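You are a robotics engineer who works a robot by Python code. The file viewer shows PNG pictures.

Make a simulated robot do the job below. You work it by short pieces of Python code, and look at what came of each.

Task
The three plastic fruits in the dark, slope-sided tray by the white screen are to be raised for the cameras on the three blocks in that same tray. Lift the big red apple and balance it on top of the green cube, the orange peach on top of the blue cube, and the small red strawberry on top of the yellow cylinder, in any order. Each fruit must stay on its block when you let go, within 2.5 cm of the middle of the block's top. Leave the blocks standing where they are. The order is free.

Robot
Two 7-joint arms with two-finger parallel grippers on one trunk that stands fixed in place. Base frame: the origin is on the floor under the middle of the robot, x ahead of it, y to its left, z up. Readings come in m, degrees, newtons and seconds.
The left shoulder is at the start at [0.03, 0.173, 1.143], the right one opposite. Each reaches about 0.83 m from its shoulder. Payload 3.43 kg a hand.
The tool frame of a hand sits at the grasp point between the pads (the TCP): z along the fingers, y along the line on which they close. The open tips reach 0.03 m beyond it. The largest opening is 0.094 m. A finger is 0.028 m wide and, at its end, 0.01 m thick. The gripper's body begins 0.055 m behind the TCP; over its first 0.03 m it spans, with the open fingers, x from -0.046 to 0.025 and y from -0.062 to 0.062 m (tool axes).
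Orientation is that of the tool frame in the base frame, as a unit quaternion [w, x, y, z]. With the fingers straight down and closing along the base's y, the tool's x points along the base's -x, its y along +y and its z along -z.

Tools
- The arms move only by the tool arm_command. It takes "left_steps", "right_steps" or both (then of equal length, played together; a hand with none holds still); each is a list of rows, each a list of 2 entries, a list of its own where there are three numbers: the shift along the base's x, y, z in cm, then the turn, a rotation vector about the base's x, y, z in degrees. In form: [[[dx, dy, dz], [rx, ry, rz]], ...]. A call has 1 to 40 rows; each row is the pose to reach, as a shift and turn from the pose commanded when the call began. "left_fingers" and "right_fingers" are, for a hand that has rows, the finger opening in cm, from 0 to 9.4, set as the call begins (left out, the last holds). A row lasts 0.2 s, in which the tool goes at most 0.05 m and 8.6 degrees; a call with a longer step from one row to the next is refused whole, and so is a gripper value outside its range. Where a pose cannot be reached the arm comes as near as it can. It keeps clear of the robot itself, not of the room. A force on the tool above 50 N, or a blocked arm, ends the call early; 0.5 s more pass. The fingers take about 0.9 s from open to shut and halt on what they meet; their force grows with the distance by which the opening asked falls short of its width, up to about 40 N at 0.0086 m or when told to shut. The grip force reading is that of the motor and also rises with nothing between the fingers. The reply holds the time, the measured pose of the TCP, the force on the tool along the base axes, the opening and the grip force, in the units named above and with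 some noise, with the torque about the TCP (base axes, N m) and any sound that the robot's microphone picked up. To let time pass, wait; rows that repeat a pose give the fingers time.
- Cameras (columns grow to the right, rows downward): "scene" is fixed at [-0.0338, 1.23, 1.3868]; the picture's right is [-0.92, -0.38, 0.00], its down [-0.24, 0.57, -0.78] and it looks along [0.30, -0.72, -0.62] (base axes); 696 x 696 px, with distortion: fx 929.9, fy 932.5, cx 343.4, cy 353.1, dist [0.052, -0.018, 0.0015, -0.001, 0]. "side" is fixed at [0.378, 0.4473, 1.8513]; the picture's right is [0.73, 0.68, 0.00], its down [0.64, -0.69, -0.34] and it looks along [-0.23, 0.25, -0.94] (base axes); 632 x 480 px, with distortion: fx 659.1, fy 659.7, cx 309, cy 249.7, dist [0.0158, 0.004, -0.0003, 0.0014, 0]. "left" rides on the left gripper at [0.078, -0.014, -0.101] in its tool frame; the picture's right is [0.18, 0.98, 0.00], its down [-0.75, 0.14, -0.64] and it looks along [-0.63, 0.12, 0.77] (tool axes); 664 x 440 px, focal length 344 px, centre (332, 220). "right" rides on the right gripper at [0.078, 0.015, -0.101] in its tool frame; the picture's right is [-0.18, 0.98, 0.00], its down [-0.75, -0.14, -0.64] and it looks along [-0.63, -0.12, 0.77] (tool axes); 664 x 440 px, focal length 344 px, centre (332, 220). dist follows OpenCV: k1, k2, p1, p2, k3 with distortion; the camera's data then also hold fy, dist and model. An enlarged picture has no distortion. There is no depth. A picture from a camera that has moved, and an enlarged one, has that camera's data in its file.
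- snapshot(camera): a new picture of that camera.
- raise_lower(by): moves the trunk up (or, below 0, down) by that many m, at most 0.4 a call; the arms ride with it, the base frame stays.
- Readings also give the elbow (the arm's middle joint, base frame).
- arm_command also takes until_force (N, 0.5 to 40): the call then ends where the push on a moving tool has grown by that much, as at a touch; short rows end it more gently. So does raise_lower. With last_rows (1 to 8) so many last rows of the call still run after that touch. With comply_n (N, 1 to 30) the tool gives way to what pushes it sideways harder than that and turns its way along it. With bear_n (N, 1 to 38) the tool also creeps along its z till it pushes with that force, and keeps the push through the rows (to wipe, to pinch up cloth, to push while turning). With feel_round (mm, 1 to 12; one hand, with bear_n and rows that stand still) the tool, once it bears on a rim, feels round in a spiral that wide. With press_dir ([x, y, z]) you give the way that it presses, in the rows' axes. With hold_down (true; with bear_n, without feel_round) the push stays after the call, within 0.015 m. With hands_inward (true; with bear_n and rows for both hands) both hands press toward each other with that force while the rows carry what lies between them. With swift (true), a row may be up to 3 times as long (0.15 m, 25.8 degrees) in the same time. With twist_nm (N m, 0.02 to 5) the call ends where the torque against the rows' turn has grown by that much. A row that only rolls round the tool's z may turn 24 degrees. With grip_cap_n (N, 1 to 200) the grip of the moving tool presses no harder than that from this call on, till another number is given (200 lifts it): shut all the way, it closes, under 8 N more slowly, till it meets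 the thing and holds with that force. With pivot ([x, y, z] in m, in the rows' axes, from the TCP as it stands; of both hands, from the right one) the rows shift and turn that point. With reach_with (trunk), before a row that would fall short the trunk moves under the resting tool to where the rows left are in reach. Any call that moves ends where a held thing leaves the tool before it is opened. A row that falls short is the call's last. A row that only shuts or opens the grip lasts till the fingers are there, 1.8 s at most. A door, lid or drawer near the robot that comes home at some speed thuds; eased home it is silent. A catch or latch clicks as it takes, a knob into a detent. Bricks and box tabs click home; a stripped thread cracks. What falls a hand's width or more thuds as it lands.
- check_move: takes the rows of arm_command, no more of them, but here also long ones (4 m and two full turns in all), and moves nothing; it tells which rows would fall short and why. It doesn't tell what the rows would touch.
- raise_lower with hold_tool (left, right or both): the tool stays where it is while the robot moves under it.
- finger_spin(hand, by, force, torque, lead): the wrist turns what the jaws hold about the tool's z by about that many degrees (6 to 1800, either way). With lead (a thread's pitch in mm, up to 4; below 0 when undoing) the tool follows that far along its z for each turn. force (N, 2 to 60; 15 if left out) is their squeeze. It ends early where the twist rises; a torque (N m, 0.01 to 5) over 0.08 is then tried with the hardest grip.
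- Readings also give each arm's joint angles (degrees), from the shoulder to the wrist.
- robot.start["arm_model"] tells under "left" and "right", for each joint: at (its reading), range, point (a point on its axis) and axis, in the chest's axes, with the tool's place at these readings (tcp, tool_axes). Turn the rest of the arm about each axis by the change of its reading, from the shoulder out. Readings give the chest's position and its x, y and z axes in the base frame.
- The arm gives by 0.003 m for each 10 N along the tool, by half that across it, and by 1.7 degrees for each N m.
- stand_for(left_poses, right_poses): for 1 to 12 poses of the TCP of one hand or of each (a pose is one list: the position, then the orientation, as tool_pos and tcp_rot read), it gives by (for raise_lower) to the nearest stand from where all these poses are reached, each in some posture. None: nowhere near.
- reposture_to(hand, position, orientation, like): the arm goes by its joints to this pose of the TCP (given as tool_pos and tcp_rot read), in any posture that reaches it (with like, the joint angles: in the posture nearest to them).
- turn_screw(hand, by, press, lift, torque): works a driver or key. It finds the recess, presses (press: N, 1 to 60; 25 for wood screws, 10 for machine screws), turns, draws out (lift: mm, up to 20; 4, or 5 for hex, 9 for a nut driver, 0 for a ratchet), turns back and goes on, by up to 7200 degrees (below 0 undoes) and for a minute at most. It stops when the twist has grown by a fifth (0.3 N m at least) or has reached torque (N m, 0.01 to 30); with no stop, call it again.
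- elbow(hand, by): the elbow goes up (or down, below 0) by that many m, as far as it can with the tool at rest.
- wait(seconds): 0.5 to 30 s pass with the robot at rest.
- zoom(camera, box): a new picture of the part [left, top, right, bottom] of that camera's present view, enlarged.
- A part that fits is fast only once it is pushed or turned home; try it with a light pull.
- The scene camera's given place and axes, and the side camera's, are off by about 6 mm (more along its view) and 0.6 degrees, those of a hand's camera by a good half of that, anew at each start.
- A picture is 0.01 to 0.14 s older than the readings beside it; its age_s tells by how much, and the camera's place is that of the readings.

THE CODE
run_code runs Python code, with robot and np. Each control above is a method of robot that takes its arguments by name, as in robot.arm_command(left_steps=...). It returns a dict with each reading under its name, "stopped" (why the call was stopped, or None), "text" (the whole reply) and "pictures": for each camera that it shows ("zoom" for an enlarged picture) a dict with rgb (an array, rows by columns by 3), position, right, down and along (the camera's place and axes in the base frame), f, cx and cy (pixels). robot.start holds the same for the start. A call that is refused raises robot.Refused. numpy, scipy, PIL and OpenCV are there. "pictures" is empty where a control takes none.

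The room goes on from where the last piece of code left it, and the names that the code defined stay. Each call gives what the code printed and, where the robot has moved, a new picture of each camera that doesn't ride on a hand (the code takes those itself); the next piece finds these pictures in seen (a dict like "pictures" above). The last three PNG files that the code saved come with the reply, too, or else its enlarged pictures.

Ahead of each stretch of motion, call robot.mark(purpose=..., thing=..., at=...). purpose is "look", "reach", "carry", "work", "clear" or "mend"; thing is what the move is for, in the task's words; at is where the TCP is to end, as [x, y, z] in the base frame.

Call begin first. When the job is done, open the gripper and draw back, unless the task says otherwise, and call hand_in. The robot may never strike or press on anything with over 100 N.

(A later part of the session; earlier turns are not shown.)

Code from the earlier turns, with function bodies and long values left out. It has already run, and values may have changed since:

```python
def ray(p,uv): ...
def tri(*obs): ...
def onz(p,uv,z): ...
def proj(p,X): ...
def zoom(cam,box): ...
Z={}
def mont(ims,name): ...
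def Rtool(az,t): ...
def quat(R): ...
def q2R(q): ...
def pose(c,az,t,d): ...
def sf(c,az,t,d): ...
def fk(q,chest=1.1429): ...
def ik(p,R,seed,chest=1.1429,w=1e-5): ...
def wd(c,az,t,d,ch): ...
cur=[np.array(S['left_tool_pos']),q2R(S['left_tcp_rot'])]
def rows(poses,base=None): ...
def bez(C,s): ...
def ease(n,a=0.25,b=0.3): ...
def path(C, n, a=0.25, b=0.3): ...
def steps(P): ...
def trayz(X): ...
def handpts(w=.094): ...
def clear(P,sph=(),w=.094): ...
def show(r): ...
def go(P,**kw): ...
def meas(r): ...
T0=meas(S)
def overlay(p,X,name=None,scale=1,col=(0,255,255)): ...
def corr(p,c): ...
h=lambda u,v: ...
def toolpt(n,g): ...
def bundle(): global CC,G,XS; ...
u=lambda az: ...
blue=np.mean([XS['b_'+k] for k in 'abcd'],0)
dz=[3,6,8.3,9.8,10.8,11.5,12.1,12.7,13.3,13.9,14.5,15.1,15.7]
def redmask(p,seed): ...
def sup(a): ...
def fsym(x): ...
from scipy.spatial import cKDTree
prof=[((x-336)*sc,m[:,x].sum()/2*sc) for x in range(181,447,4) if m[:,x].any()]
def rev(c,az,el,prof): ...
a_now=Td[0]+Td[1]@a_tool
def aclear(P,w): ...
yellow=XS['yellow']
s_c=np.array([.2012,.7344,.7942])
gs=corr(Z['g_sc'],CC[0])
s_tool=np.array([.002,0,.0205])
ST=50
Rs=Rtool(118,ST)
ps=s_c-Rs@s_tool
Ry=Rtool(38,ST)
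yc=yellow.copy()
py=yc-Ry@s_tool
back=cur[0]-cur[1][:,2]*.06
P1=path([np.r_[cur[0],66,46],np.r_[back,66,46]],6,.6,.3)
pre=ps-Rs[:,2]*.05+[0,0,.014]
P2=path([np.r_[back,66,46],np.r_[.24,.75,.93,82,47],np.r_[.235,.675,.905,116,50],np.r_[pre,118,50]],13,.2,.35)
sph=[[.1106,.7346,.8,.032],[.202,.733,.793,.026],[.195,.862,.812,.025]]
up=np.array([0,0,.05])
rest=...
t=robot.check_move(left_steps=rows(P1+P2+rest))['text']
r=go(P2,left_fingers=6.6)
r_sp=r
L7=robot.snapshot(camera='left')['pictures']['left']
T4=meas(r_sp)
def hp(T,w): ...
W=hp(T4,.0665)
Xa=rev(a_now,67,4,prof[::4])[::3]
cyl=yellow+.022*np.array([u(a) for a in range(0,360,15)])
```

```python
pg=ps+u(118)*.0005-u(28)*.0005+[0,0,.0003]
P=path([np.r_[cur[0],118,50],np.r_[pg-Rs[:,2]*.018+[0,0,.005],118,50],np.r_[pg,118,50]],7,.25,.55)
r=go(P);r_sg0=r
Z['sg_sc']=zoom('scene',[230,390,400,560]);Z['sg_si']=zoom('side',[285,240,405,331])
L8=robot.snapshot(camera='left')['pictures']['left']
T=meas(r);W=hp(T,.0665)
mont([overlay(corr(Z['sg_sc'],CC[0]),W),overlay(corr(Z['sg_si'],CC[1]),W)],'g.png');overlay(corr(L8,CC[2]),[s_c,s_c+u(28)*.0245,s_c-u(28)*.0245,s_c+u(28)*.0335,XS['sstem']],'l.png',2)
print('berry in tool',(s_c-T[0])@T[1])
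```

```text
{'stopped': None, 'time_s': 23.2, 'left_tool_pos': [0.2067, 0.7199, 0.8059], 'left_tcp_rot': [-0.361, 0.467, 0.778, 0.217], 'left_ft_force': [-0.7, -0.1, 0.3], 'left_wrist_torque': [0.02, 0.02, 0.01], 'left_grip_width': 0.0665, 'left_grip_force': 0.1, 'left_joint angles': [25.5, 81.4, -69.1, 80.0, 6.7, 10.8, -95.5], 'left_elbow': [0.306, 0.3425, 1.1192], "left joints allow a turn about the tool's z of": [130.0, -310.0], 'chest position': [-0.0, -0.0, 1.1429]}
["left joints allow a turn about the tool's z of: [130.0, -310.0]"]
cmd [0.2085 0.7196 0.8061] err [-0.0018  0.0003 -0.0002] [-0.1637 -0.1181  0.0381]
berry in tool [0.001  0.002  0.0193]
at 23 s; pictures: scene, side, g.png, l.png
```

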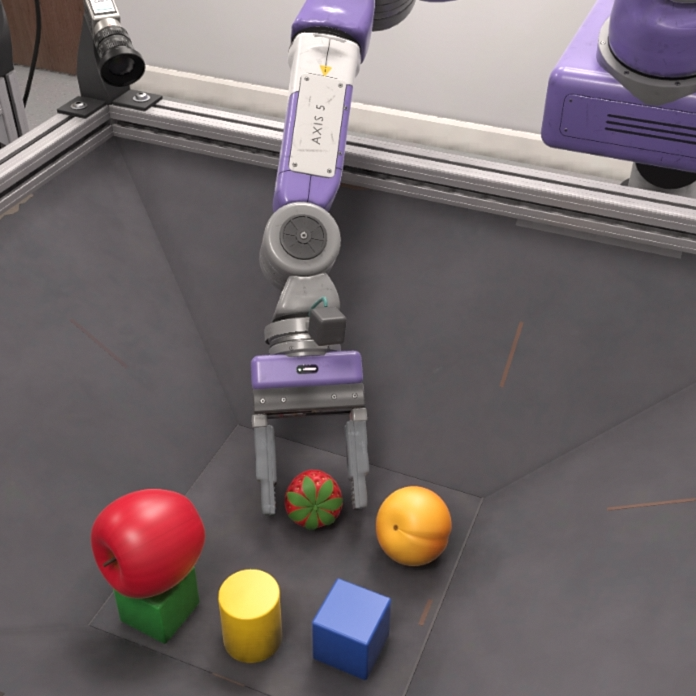

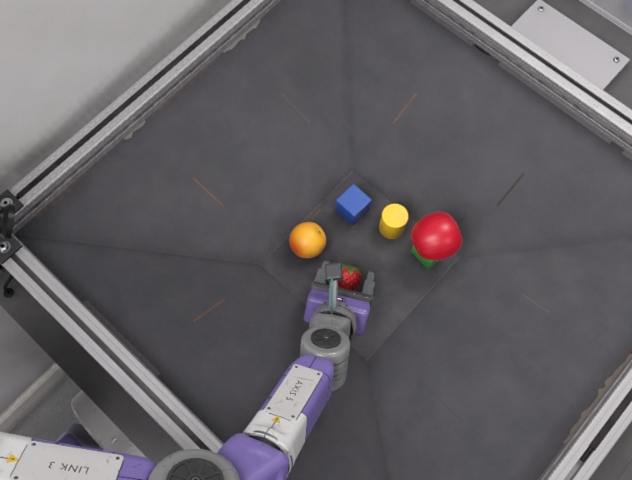

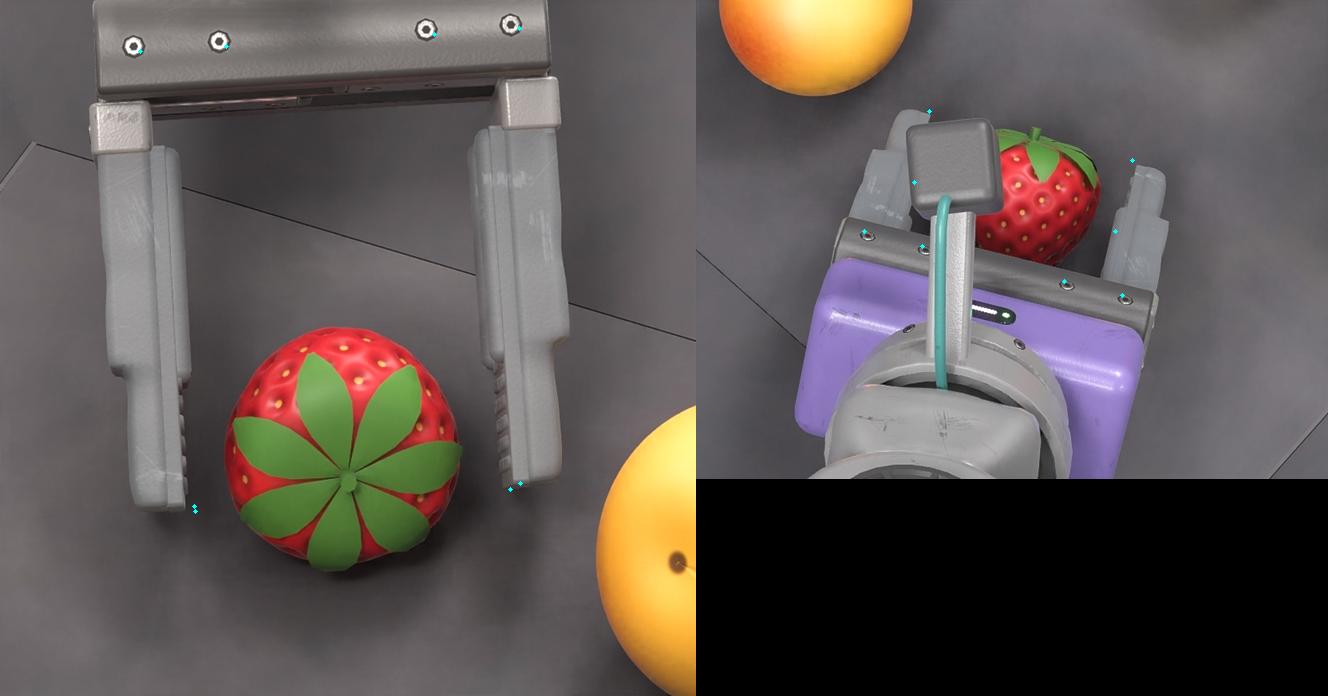

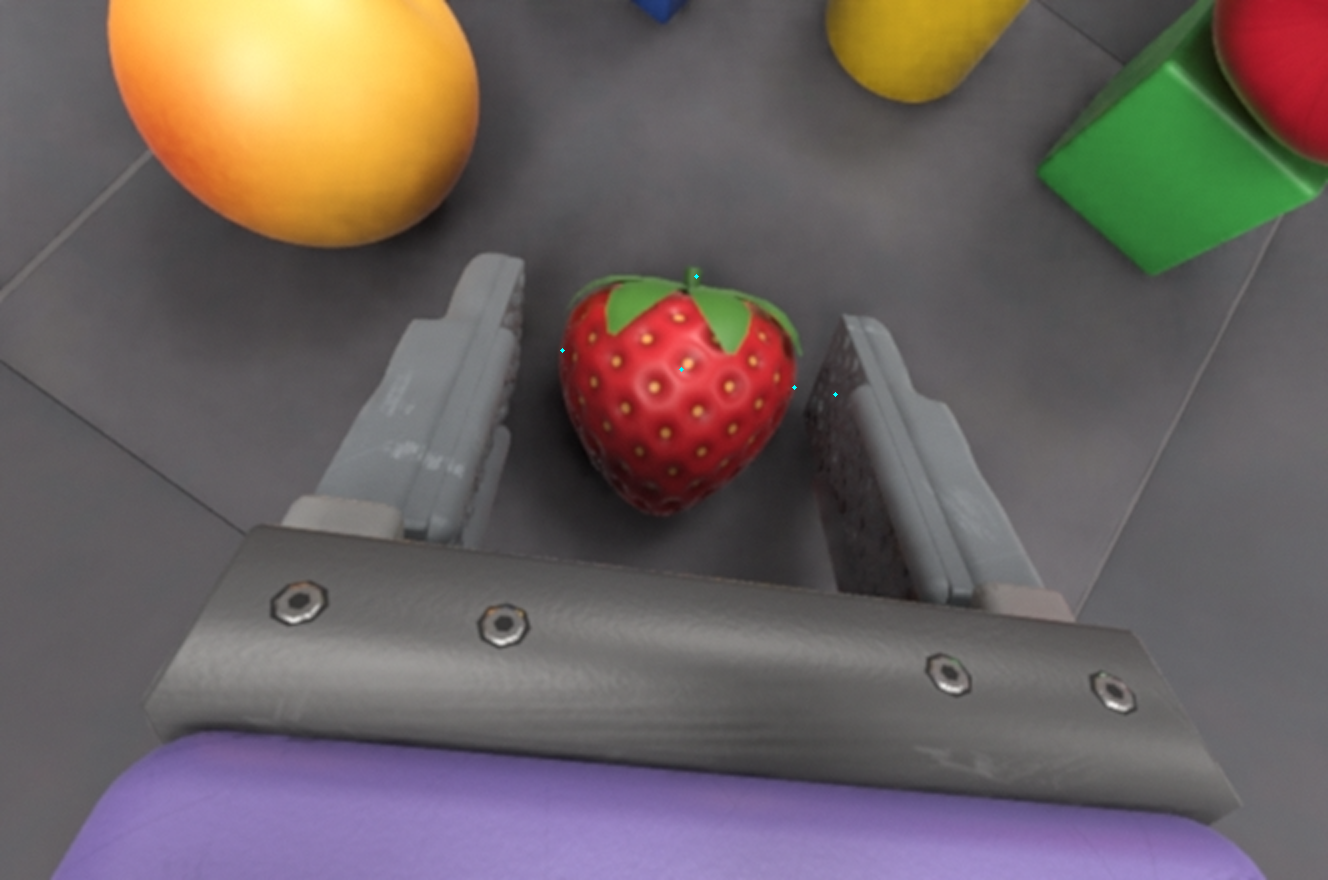

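```python
s_tool=np.array([.0018,0,.0203]);py=yc-Ry@s_tool
ph=py+[0,0,.013]-u(30)*.003
C=[np.r_[cur[0],118,50],np.r_[cur[0]+[0,0,.10],118,50],np.r_[.165,.78,.90,55,50],np.r_[ph+[-.025,-.03,.022],38,50],np.r_[ph,38,50]]
P=path(C,18,.22,.35)
sph=[[.1106,.7346,.8,.032],[.1225,.8393,.795,.036],[.195,.862,.812,.025]]
print(steps(P));print(np.c_[np.array([p+R@s_tool for p,R in P]),aclear(P,.049),clear(P,sph,.049),[np.linalg.norm(p-.205*R[:,2]-[.03,.1734,1.143]) for p,R in P]])
t=robot.check_move(left_steps=rows(P+[(py-[0,0,.003],Ry),(py-Ry[:,2]*.05,Ry)]))['text'];print(t)
assert 'every row' in t
r=go([tuple(cur)],left_fingers=0,grip_cap_n=12);r_sg=r
L9=robot.snapshot(camera='left')['pictures']['left'];Z['sg2']=zoom('scene',[230,390,400,560])
mont([Z['sg2']['rgb'],L9['rgb']],'g.png')
```

```text
(np.float64(0.019084461387291144), np.float64(9.9251981062397))
[[0.2006 0.7344 0.7984 0.0831 0.009  0.0205 0.0783 0.0777 0.5197]
 [0.2004 0.735  0.8093 0.0794 0.0199 0.0216 0.0786 0.0768 0.5147]
 [0.1995 0.7373 0.8252 0.0751 0.0359 0.0259 0.0788 0.0767 0.5054]
 [0.1974 0.7431 0.8432 0.0709 0.0539 0.029  0.0773 0.0781 0.4915]
 [0.1943 0.752  0.8585 0.0649 0.0692 0.033  0.0736 0.0795 0.4772]
 [0.1907 0.7628 0.8693 0.0609 0.0799 0.0405 0.0677 0.0792 0.4678]
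 [0.1872 0.7744 0.8763 0.0578 0.087  0.0506 0.0584 0.0764 0.4663]
 [0.1839 0.7864 0.8804 0.0553 0.0911 0.0616 0.0497 0.0682 0.4737]
 [0.1812 0.7983 0.8821 0.0527 0.0927 0.0619 0.0429 0.0593 0.489 ]
 [0.1794 0.81   0.8818 0.0495 0.0925 0.0624 0.0385 0.0505 0.5093]
 [0.1787 0.8213 0.88   0.0455 0.0907 0.0623 0.0365 0.0422 0.5314]
 [0.1795 0.8322 0.877  0.0401 0.0877 0.0614 0.0366 0.0347 0.5525]
 [0.1817 0.8413 0.8734 0.034  0.0841 0.0602 0.0382 0.0284 0.569 ]
 [0.1846 0.8485 0.8699 0.0279 0.0805 0.0593 0.0403 0.0236 0.5806]
 [0.1877 0.854  0.8668 0.0223 0.0774 0.0591 0.0419 0.02   0.5884]
 [0.1903 0.8578 0.8643 0.0179 0.075  0.0593 0.0429 0.0176 0.5933]
 [0.192  0.86   0.8627 0.0151 0.0734 0.0595 0.0435 0.016  0.5961]
 [0.1926 0.8607 0.8622 0.0142 0.0729 0.0596 0.0437 0.0153 0.5969]]
every row is in reach
{'stopped': None, 'time_s': 25.0, 'left_tool_pos': [0.2066, 0.72, 0.8058], 'left_tcp_rot': [-0.361, 0.467, 0.778, 0.217], 'left_ft_force': [0.7, -1.0, 1.0], 'left_mean force': [-0.09, 0.07, -0.18], 'left_wrist_torque': [0.02, 0.0, -0.02], 'left_grip_width': 0.0481, 'left_grip_force': 8.7, 'left_joint angles': [25.5, 81.4, -69.1, 80.0, 6.7, 10.8, -95.5], 'left_elbow': [0.306, 0.3425, 1.1192], "left joints allow a turn about the tool's z of": [130.0, -310.0], 'chest position': [-0.0, -0.0, 1.1429]}
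["left joints allow a turn about the tool's z of: [130.0, -310.0]"]
cmd [0.2085 0.7196 0.8061] err [-0.0019  0.0004 -0.0003] [-0.1637 -0.1181  0.0381]
at 25 s; pictures: scene, side, g.png
```

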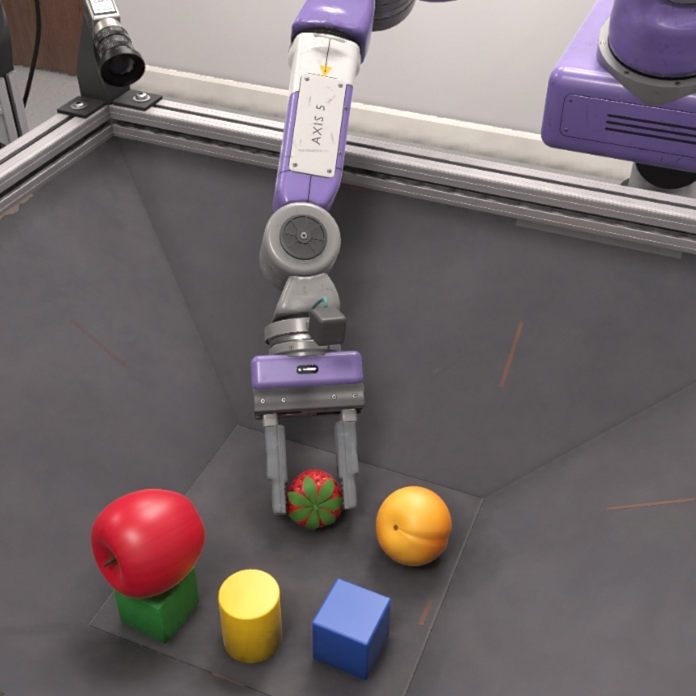

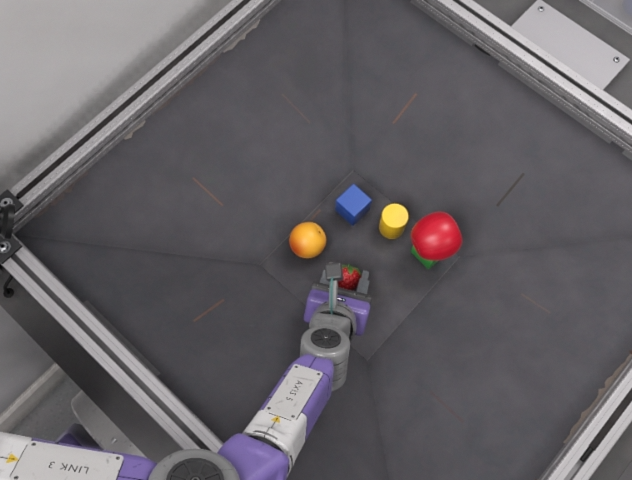

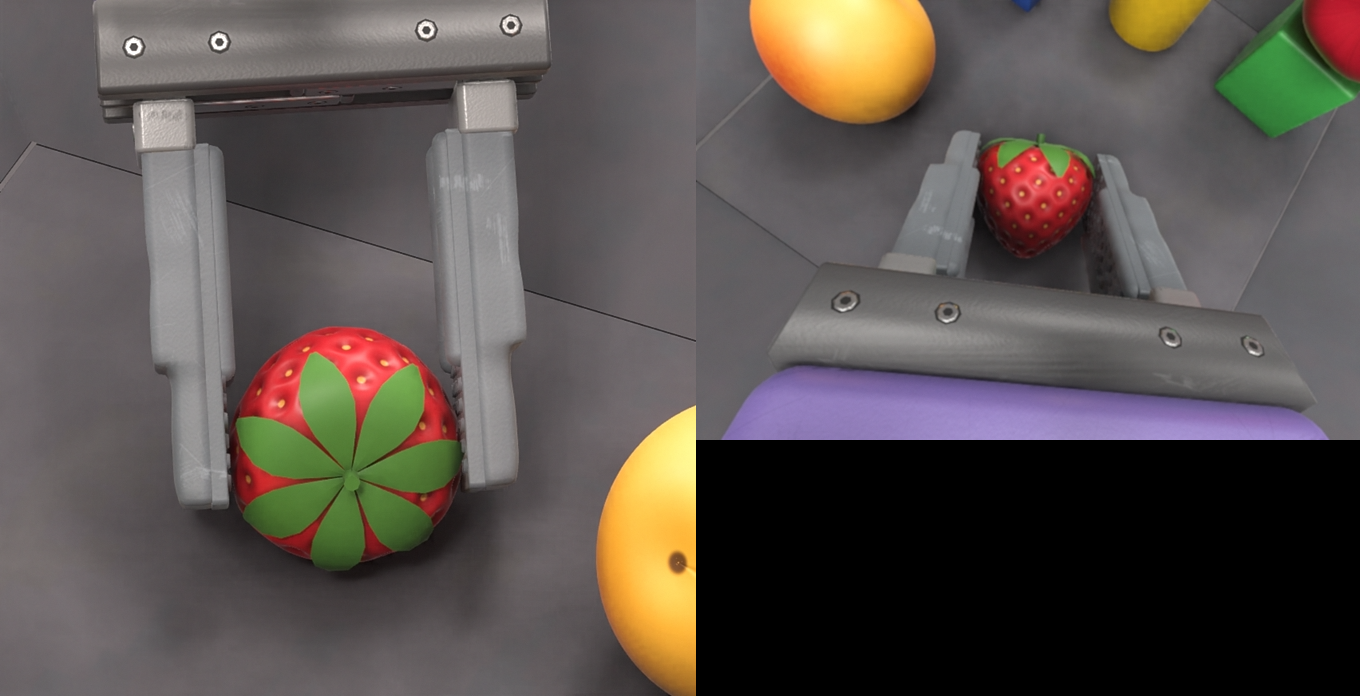

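```python
C=[np.r_[cur[0],118,50],np.r_[cur[0]+[0,0,.10],114,50],np.r_[.17,.78,.90,64,50],np.r_[ph+[-.025,-.03,.022],38,50],np.r_[ph,38,50]]
P=path(C,20,.22,.35);print(steps(P),aclear(P,.049).min(),clear(P,sph,.049).min(0))
t=robot.check_move(left_steps=rows(P+[(py-[0,0,.003],Ry),(py-Ry[:,2]*.05,Ry)]))['text'];print(t)
assert 'every row' in t and aclear(P,.049).min()>.013
robot.mark(purpose='carry',thing='small red strawberry',at=[float(v) for v in py])
r=go(P);r_sh=r
T5=meas(r);W=np.vstack([hp(T5,.048),T5[0]+T5[1]@s_tool,cyl])
Z['sh_sc']=zoom('scene',[140,440,370,670]);Z['sh_si']=zoom('side',[330,160,480,274])
L10=robot.snapshot(camera='left')['pictures']['left']
mont([overlay(corr(Z['sh_sc'],CC[0]),W),overlay(corr(Z['sh_si'],CC[1]),W)],'g.png');overlay(corr(L10,CC[2]),np.vstack([W,Xa[::3]]),'l.png',2)
print(T5[0]+T5[1]@s_tool,proj(corr(Z['sh_sc'],CC[0]),W[:4]),proj(corr(Z['sh_si'],CC[1]),W[:4]))
```

```text
(np.float64(0.01723463744518514), np.float64(8.335901216668635)) 0.014192080897783052 [0.0083 0.0205 0.0363 0.0153]
every row is in reach
{'stopped': None, 'time_s': 29.2, 'left_tool_pos': [0.1798, 0.8519, 0.8726], 'left_tcp_rot': [-0.136, 0.858, 0.296, 0.397], 'left_ft_force': [0.0, 0.1, -0.4], 'left_wrist_torque': [0.03, 0.01, -0.01], 'left_grip_width': 0.048, 'left_grip_force': 9.3, 'left_joint angles': [70.3, 68.5, -50.8, 46.4, -68.4, -56.3, -101.6], 'left_elbow': [0.1056, 0.4922, 1.1335], "left joints allow a turn about the tool's z of": [70.0, -270.0], 'chest position': [-0.0014, 0.0001, 1.1443]}
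["left joints allow a turn about the tool's z of: [70.0, -270.0]"]
cmd [0.1795 0.8504 0.8739] err [ 0.0003  0.0015 -0.0013] [-0.3036  0.2351  0.0237]
[0.1929 0.8621 0.8608] [[488.7241  -5.2692]
 [506.7245  46.2879]
 [554.0019 181.7015]
 [574.8656 241.46  ]] [[167.635  201.3775]
 [169.9576 156.7927]
 [175.5146  50.1213]
 [177.7452   7.3022]]
at 29 s; pictures: scene, side, g.png, l.png
```

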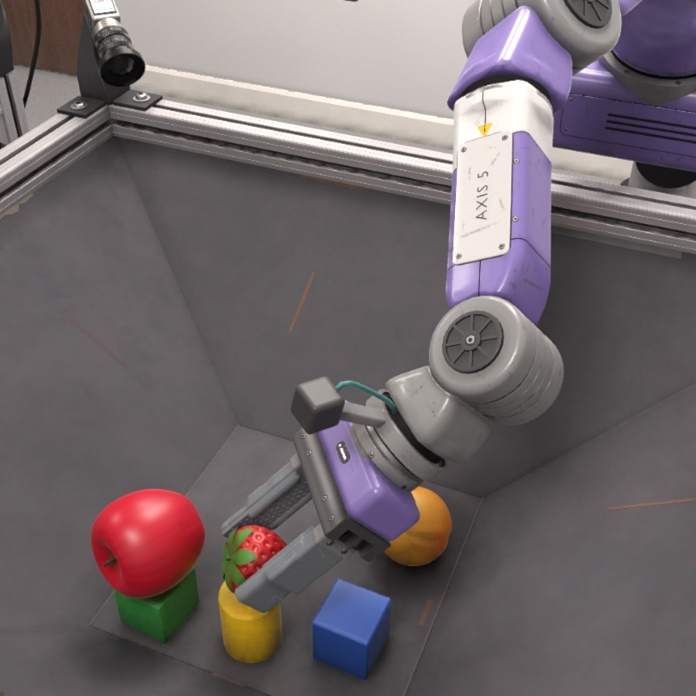

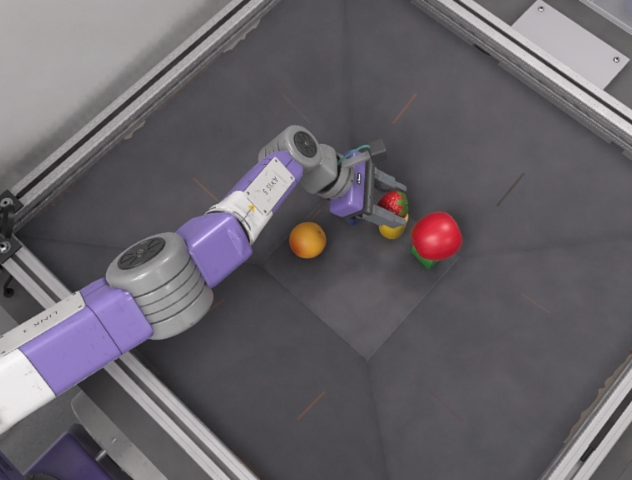

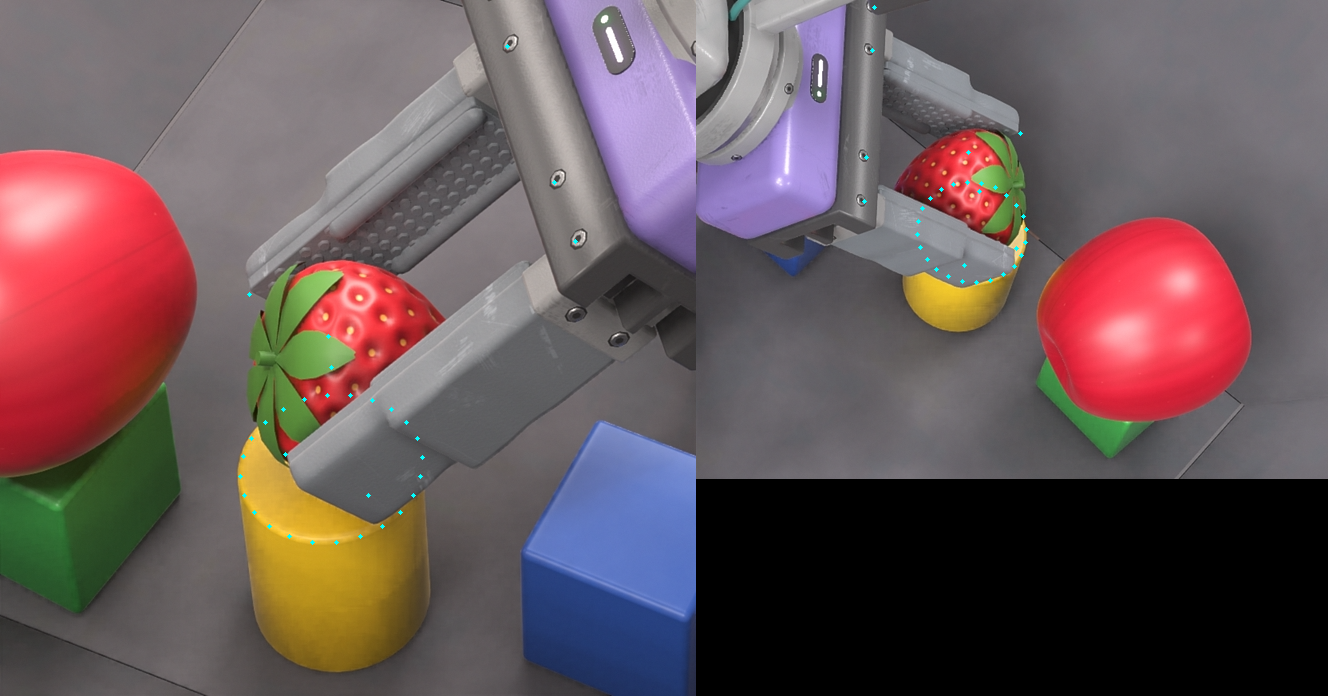

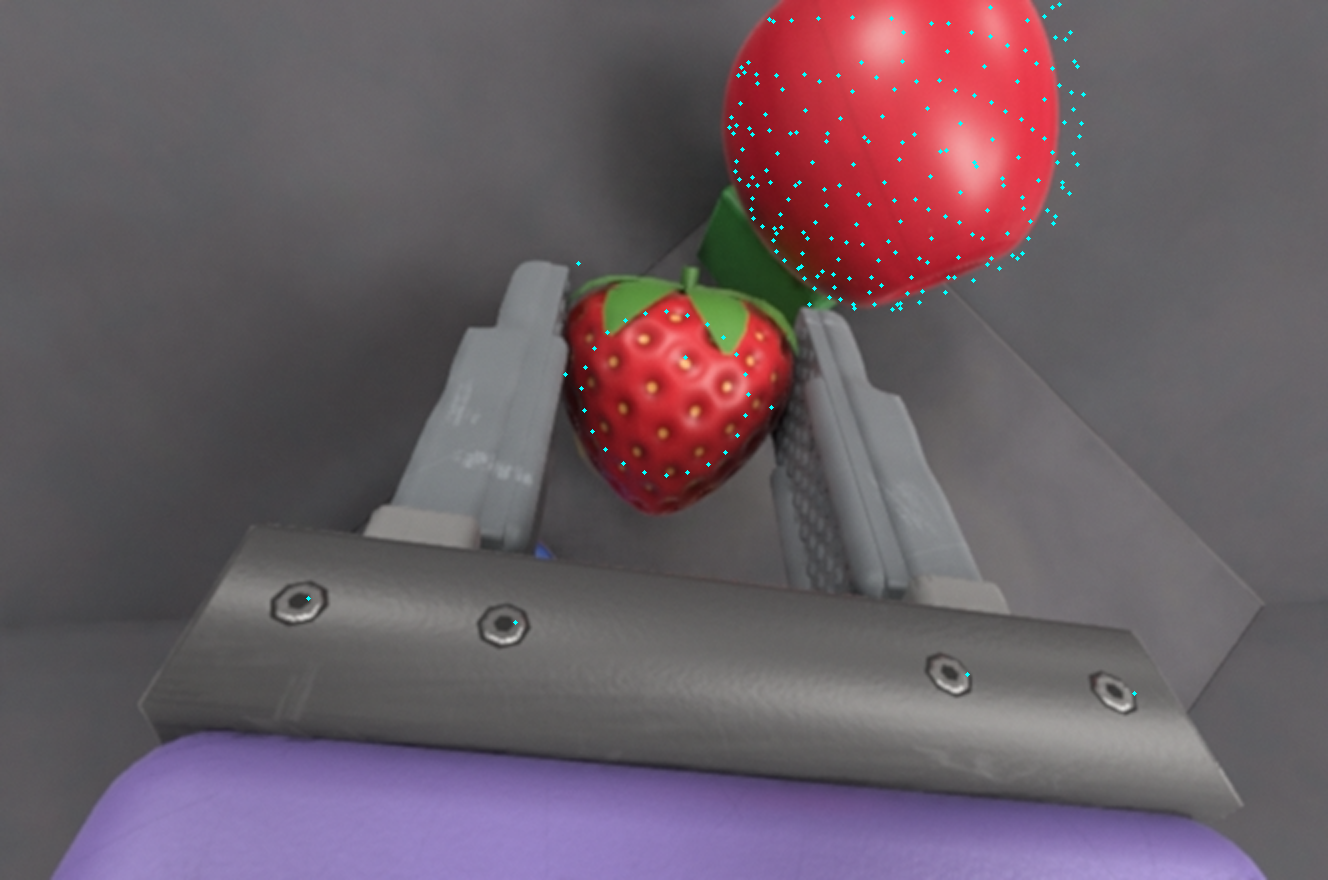

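```python
P=[(cur[0]+np.array([.003,.001,0])*min(1,d/8)-[0,0,d/1000],cur[1]) for d in dz]
print(aclear(P,.056).min())
r=go(P,until_force=1.5);r_sd=r
T6=meas(r);W=np.vstack([hp(T6,.048),T6[0]+T6[1]@s_tool,cyl])
Z['sd_sc']=zoom('scene',[140,440,370,670]);Z['sd_si']=zoom('side',[330,160,480,274])
L11=robot.snapshot(camera='left')['pictures']['left']
mont([overlay(corr(Z['sd_sc'],CC[0]),W),overlay(corr(Z['sd_si'],CC[1]),W)],'g.png');mont([L10['rgb'],L11['rgb']],'l.png')
print(T6[0]+T6[1]@s_tool,aclear([T6],.056))
```

```text
0.008213217536001611
{'stopped': "stopped in row 12 (left hand): the force on the tool changed by as much as was asked; the commanded pose now lies on the row's line, as far along as the tool got", 'time_s': 32.2, 'left_tool_pos': [0.1823, 0.8519, 0.8597], 'left_tcp_rot': [-0.137, 0.857, 0.297, 0.397], 'left_ft_force': [0.0, -1.4, 0.5], 'left_wrist_torque': [0.01, 0.03, 0.01], 'left_grip_width': 0.048, 'left_grip_force': 9.0, 'left_joint angles': [71.4, 70.7, -50.4, 43.3, -67.9, -55.2, -100.9], 'left_elbow': [0.103, 0.4878, 1.1178], "left joints allow a turn about the tool's z of": [70.0, -270.0], 'chest position': [-0.0014, 0.0, 1.1443]}
["left joints allow a turn about the tool's z of: [70.0, -270.0]", "stopped in row 12 (left hand): the force on the tool changed by as much as was asked; the commanded pose now lies on the row's line, as far along as the tool got"]
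cmd [0.1823 0.8519 0.8597] err [0. 0. 0.] [0. 0. 0.]
[0.1954 0.8622 0.8479] [0.0081]
at 32 s; pictures: scene, side, g.png, l.png
```

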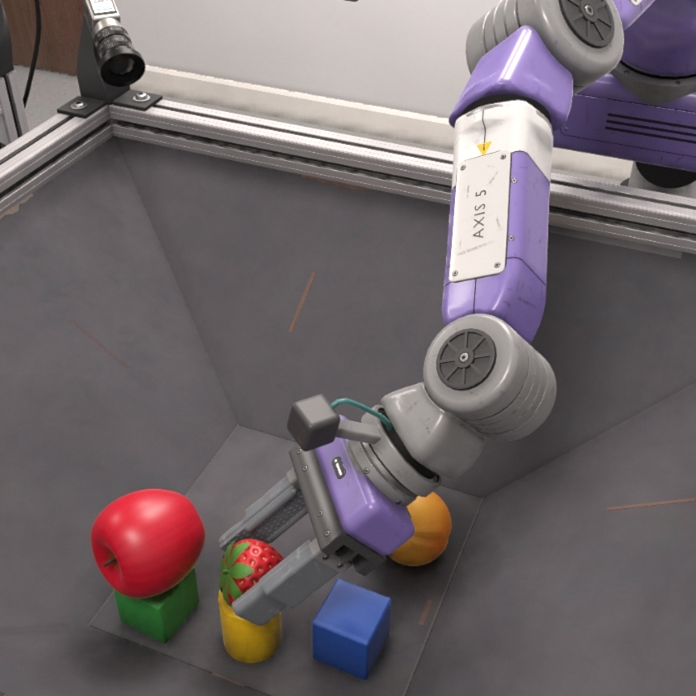

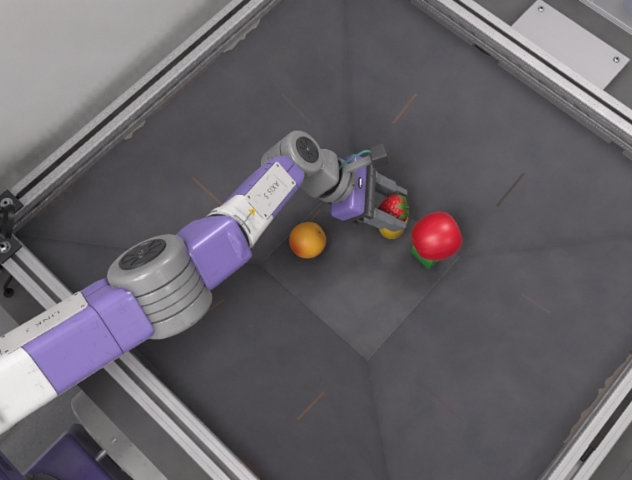

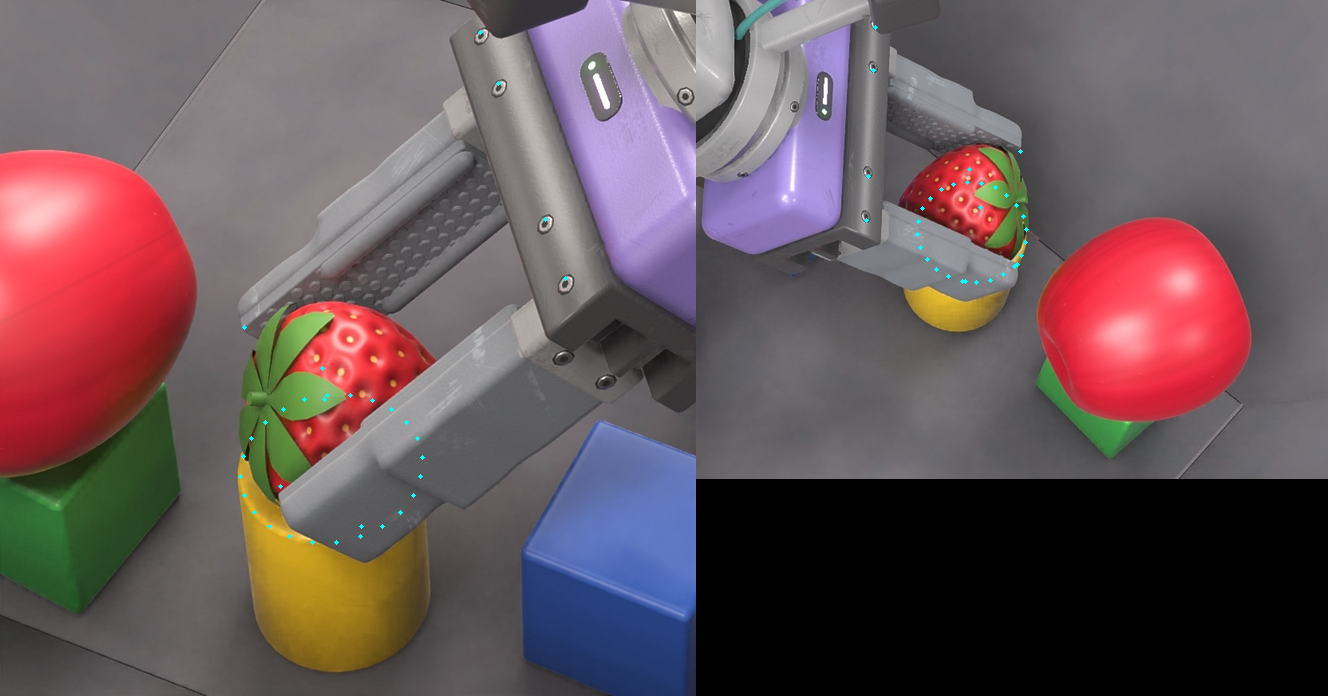

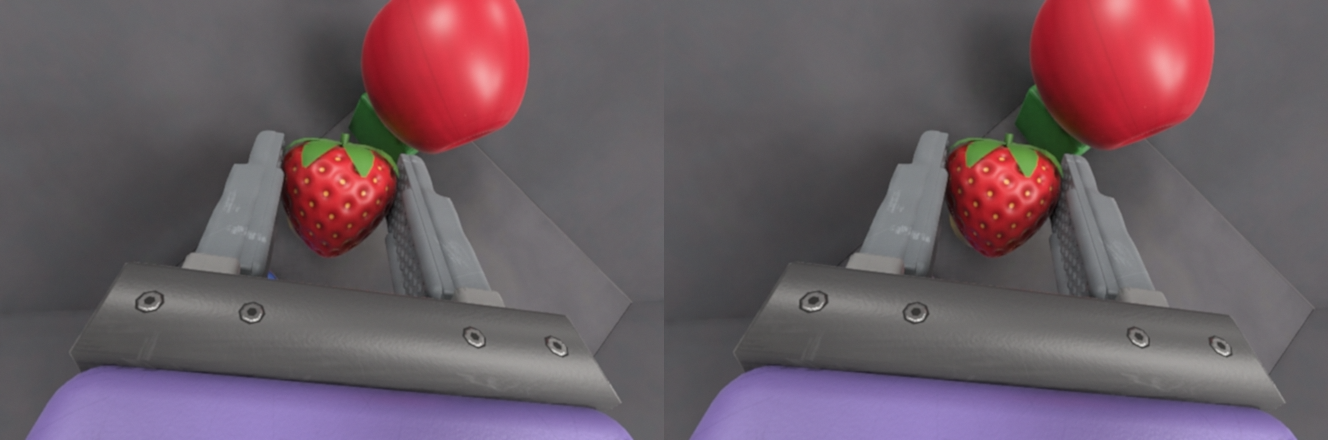

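```python
print(aclear([T6],.062),aclear([T6],.08))
robot.mark(purpose='clear',thing='small red strawberry',at=[float(v) for v in cur[0]-cur[1][:,2]*.045])
r=go([tuple(cur)],left_fingers=5.7);r_sr=r
Z['sr_sc']=zoom('scene',[140,440,370,670])
L12=robot.snapshot(camera='left')['pictures']['left']
mont([Z['sr_sc']['rgb'],L12['rgb']],'g.png')
```

```text
[0.0075] [0.0072]
{'stopped': None, 'time_s': 32.9, 'left_tool_pos': [0.1823, 0.8519, 0.8597], 'left_tcp_rot': [-0.137, 0.857, 0.297, 0.397], 'left_ft_force': [-0.2, -0.1, 0.8], 'left_mean force': [-0.3, 0.24, 0.11], 'left_wrist_torque': [0.0, -0.01, 0.01], 'left_grip_width': 0.0572, 'left_grip_force': 0.1, 'left_joint angles': [71.3, 70.7, -50.4, 43.3, -67.9, -55.2, -101.0], 'left_elbow': [0.103, 0.4878, 1.1178], "left joints allow a turn about the tool's z of": [70.0, -270.0], 'chest position': [-0.0014, 0.0, 1.1443]}
["left joints allow a turn about the tool's z of: [70.0, -270.0]"]
cmd [0.1823 0.8519 0.8597] err [0. 0. 0.] [0. 0. 0.]
at 33 s; pictures: scene, side, g.png
```

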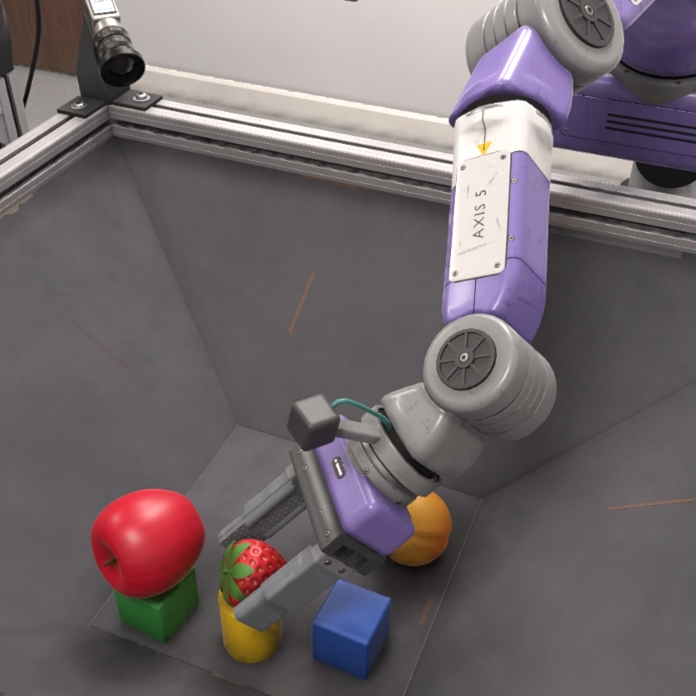

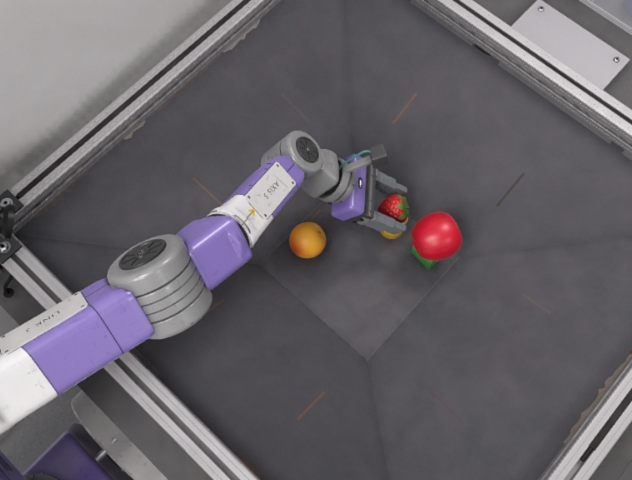

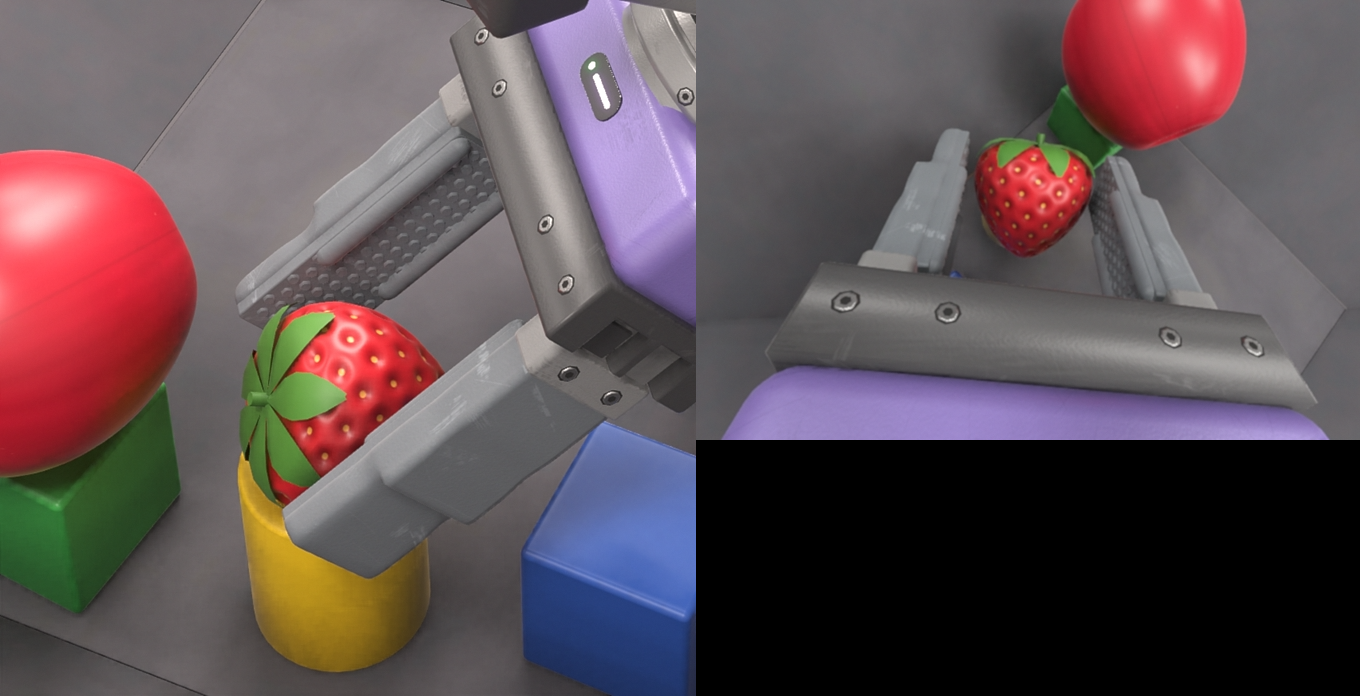

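```python
sprof=[(-(k-137)*.00028,v/2*.00028) for k,v in [(84,40),(90,112),(99,140),(105,159),(111,166),(117,170),(123,173),(129,175),(135,175),(141,175),(147,174),(153,172),(159,170),(165,167),(171,164),(177,160),(183,155),(189,148),(195,141),(201,134),(207,126),(213,119),(219,110),(225,100),(231,88),(237,78),(243,64),(249,52),(255,35),(260,12)]]
s_now=T6[0]+T6[1]@s_tool
STr=cKDTree(rev(s_now,38,27,sprof))
def sclear(P,w):
    H=handpts(w);return np.array([STr.query(p+H@R.T)[0].min() for p,R in P])
pc=XS['peach'];bc=blue.copy();bc[2]=pc[2]+.044
print('peach-berry gap',STr.query(bc)[0]-.031)
for t in (40,45):
  for az in (40,45,50,55,60,66):
    Pp=[pose(bc,az,t,.018)]
    print(t,az,sclear(Pp,.062),sclear(Pp,.078),round(wd(bc,az,t,.018,1.143),3),clear([pose(pc,az,t,.018)],w=.08))
```

```text
peach-berry gap 0.015965833149981137
40 40 [0.0213] [0.0228] 0.588 [[0.011]]
40 45 [0.0186] [0.0192] 0.579 [[0.011]]
40 50 [0.0156] [0.0157] 0.571 [[0.01]]
40 55 [0.0124] [0.0124] 0.563 [[0.0085]]
40 60 [0.0091] [0.0087] 0.557 [[0.0073]]
40 66 [0.0057] [0.0036] 0.551 [[0.0061]]
45 40 [0.0217] [0.0232] 0.583 [[0.0095]]
45 45 [0.0191] [0.0197] 0.572 [[0.01]]
45 50 [0.0161] [0.0162] 0.563 [[0.0104]]
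45 55 [0.0128] [0.0128] 0.555 [[0.0089]]
45 60 [0.0095] [0.009] 0.548 [[0.0076]]
45 66 [0.0062] [0.0043] 0.541 [[0.0063]]
at 33 s; pictures: none, as the robot has not moved
```

```python
back=cur[0]-cur[1][:,2]*.045
P1=path([np.r_[cur[0],38.1,50],np.r_[back,38.1,50]],5,.7,.25)
pp,Rpp=pose(pc+[0,0,.001],52,45,.017)
P2=path([np.r_[back,38.1,50],np.r_[back+[-.04,-.05,.02],40,49],np.r_[.075,.685,.90,52,45],np.r_[pp-Rpp[:,2]*.045+[0,0,.008],52,45],np.r_[pp,52,45]],16,.18,.45)
sph=[[*pc,.031],[.1225,.8393,.795,.036]]
print(np.c_[np.array([p for p,R in P1+P2]),aclear(P1+P2,.079),sclear(P1+P2,.079),clear(P1+P2,sph,.079)])
pb,Rb=pose(bc,47,45,.017)
t=robot.check_move(left_steps=rows(P1+P2+[(pp+[0,0,.06],Rpp),(pb+[0,0,.015],Rb),(pb,Rb)]))['text'];print(t)
assert 'every row' in t and sclear(P2,.079).min()>.018 and clear(P2,sph,.079).min()>.0075
r=go(P1,left_fingers=7.9)
robot.mark(purpose='reach',thing='orange peach',at=[float(v) for v in pp])
r=go(P2);r_pg0=r
T7=meas(r);W=np.vstack([hp(T7,.079),pc])
Z['pg_sc']=zoom('scene',[340,400,560,620]);Z['pg_si']=zoom('side',[220,180,370,294])
L13=robot.snapshot(camera='left')['pictures']['left']
mont([overlay(corr(Z['pg_sc'],CC[0]),W),overlay(corr(Z['pg_si'],CC[1]),W)],'g.png');overlay(corr(L13,CC[2]),W,'l.png',2)
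print('peach in tool',(pc-T7[0])@T7[1])
```

```text
[[0.1808 0.8507 0.8613 0.009  0.015  0.0601 0.0516 0.0331]
 [0.1764 0.8473 0.866  0.0149 0.015  0.065  0.0517 0.036 ]
 [0.1691 0.8415 0.874  0.0254 0.0169 0.073  0.0533 0.036 ]
 [0.1594 0.8339 0.8844 0.04   0.0241 0.0834 0.058  0.0365]
 [0.1553 0.8307 0.8888 0.0464 0.0283 0.0878 0.0608 0.0376]
 [0.1528 0.8274 0.89   0.0505 0.0303 0.089  0.0611 0.0367]
 [0.1452 0.817  0.8932 0.0628 0.0372 0.0921 0.0628 0.0348]
 [0.133  0.7983 0.8966 0.0831 0.0509 0.0954 0.0662 0.0356]
 [0.12   0.7761 0.8977 0.1056 0.0694 0.0964 0.053  0.0428]
 [0.1089 0.7553 0.8959 0.1258 0.0874 0.0939 0.043  0.0537]
 [0.1    0.7373 0.8911 0.1425 0.1033 0.085  0.0366 0.065 ]
 [0.0936 0.7233 0.8836 0.1551 0.1155 0.0747 0.0323 0.0719]
 [0.0899 0.7139 0.8737 0.163  0.1229 0.0635 0.0281 0.0734]
 [0.0889 0.7094 0.8618 0.1662 0.1257 0.0514 0.0228 0.0707]
 [0.0903 0.7094 0.8497 0.1655 0.1245 0.0397 0.0171 0.0646]
 [0.093  0.7122 0.8388 0.1625 0.1213 0.0302 0.0122 0.0571]
 [0.0961 0.716  0.8296 0.1588 0.1175 0.0228 0.0092 0.0497]
 [0.099  0.7197 0.8223 0.1554 0.1141 0.0172 0.0085 0.0435]
 [0.1012 0.7226 0.8172 0.1528 0.1117 0.0135 0.0085 0.0389]
 [0.1027 0.7245 0.8142 0.1512 0.1103 0.0113 0.0085 0.0362]
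 [0.1032 0.7251 0.8132 0.1506 0.1099 0.0106 0.0085 0.0353]]
every row is in reach
{'stopped': None, 'time_s': 34.2, 'left_tool_pos': [0.1545, 0.8311, 0.8907], 'left_tcp_rot': [-0.137, 0.856, 0.296, 0.402], 'left_ft_force': [0.4, 0.8, -0.4], 'left_wrist_torque': [0.01, -0.04, -0.04], 'left_grip_width': 0.0791, 'left_grip_force': 0.0, 'left_joint angles': [68.2, 62.8, -50.6, 59.4, -66.7, -60.5, -110.0], 'left_elbow': [0.1154, 0.4877, 1.1649], "left joints allow a turn about the tool's z of": [100.0, -280.0], 'chest position': [-0.0014, 0.0, 1.1443]}
["left joints allow a turn about the tool's z of: [100.0, -280.0]"]
cmd [0.1553 0.8307 0.8888] err [-0.0008  0.0004  0.0019] [-0.0045 -0.3136 -0.0417]
{'stopped': None, 'time_s': 37.7, 'left_tool_pos': [0.1023, 0.7259, 0.8129], 'left_tcp_rot': [-0.168, 0.831, 0.404, 0.344], 'left_ft_force': [0.4, 0.2, 0.4], 'left_wrist_torque': [-0.03, 0.02, -0.01], 'left_grip_width': 0.0791, 'left_grip_force': 0.1, 'left_joint angles': [60.4, 60.0, -48.2, 93.8, -48.3, -58.0, -132.7], 'left_elbow': [0.1493, 0.4732, 1.1853], "left joints allow a turn about the tool's z of": [90.0, -360.0], 'chest position': [-0.0014, 0.0, 1.1443]}
["left joints allow a turn about the tool's z of: [90.0, -360.0]"]
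cmd [0.1032 0.7251 0.8132] err [-0.0009  0.0008 -0.0003] [ 0.0528  0.0506 -0.1156]
peach in tool [-0.0006  0.0012  0.0174]
at 38 s; pictures: scene, side, g.png, l.png
```

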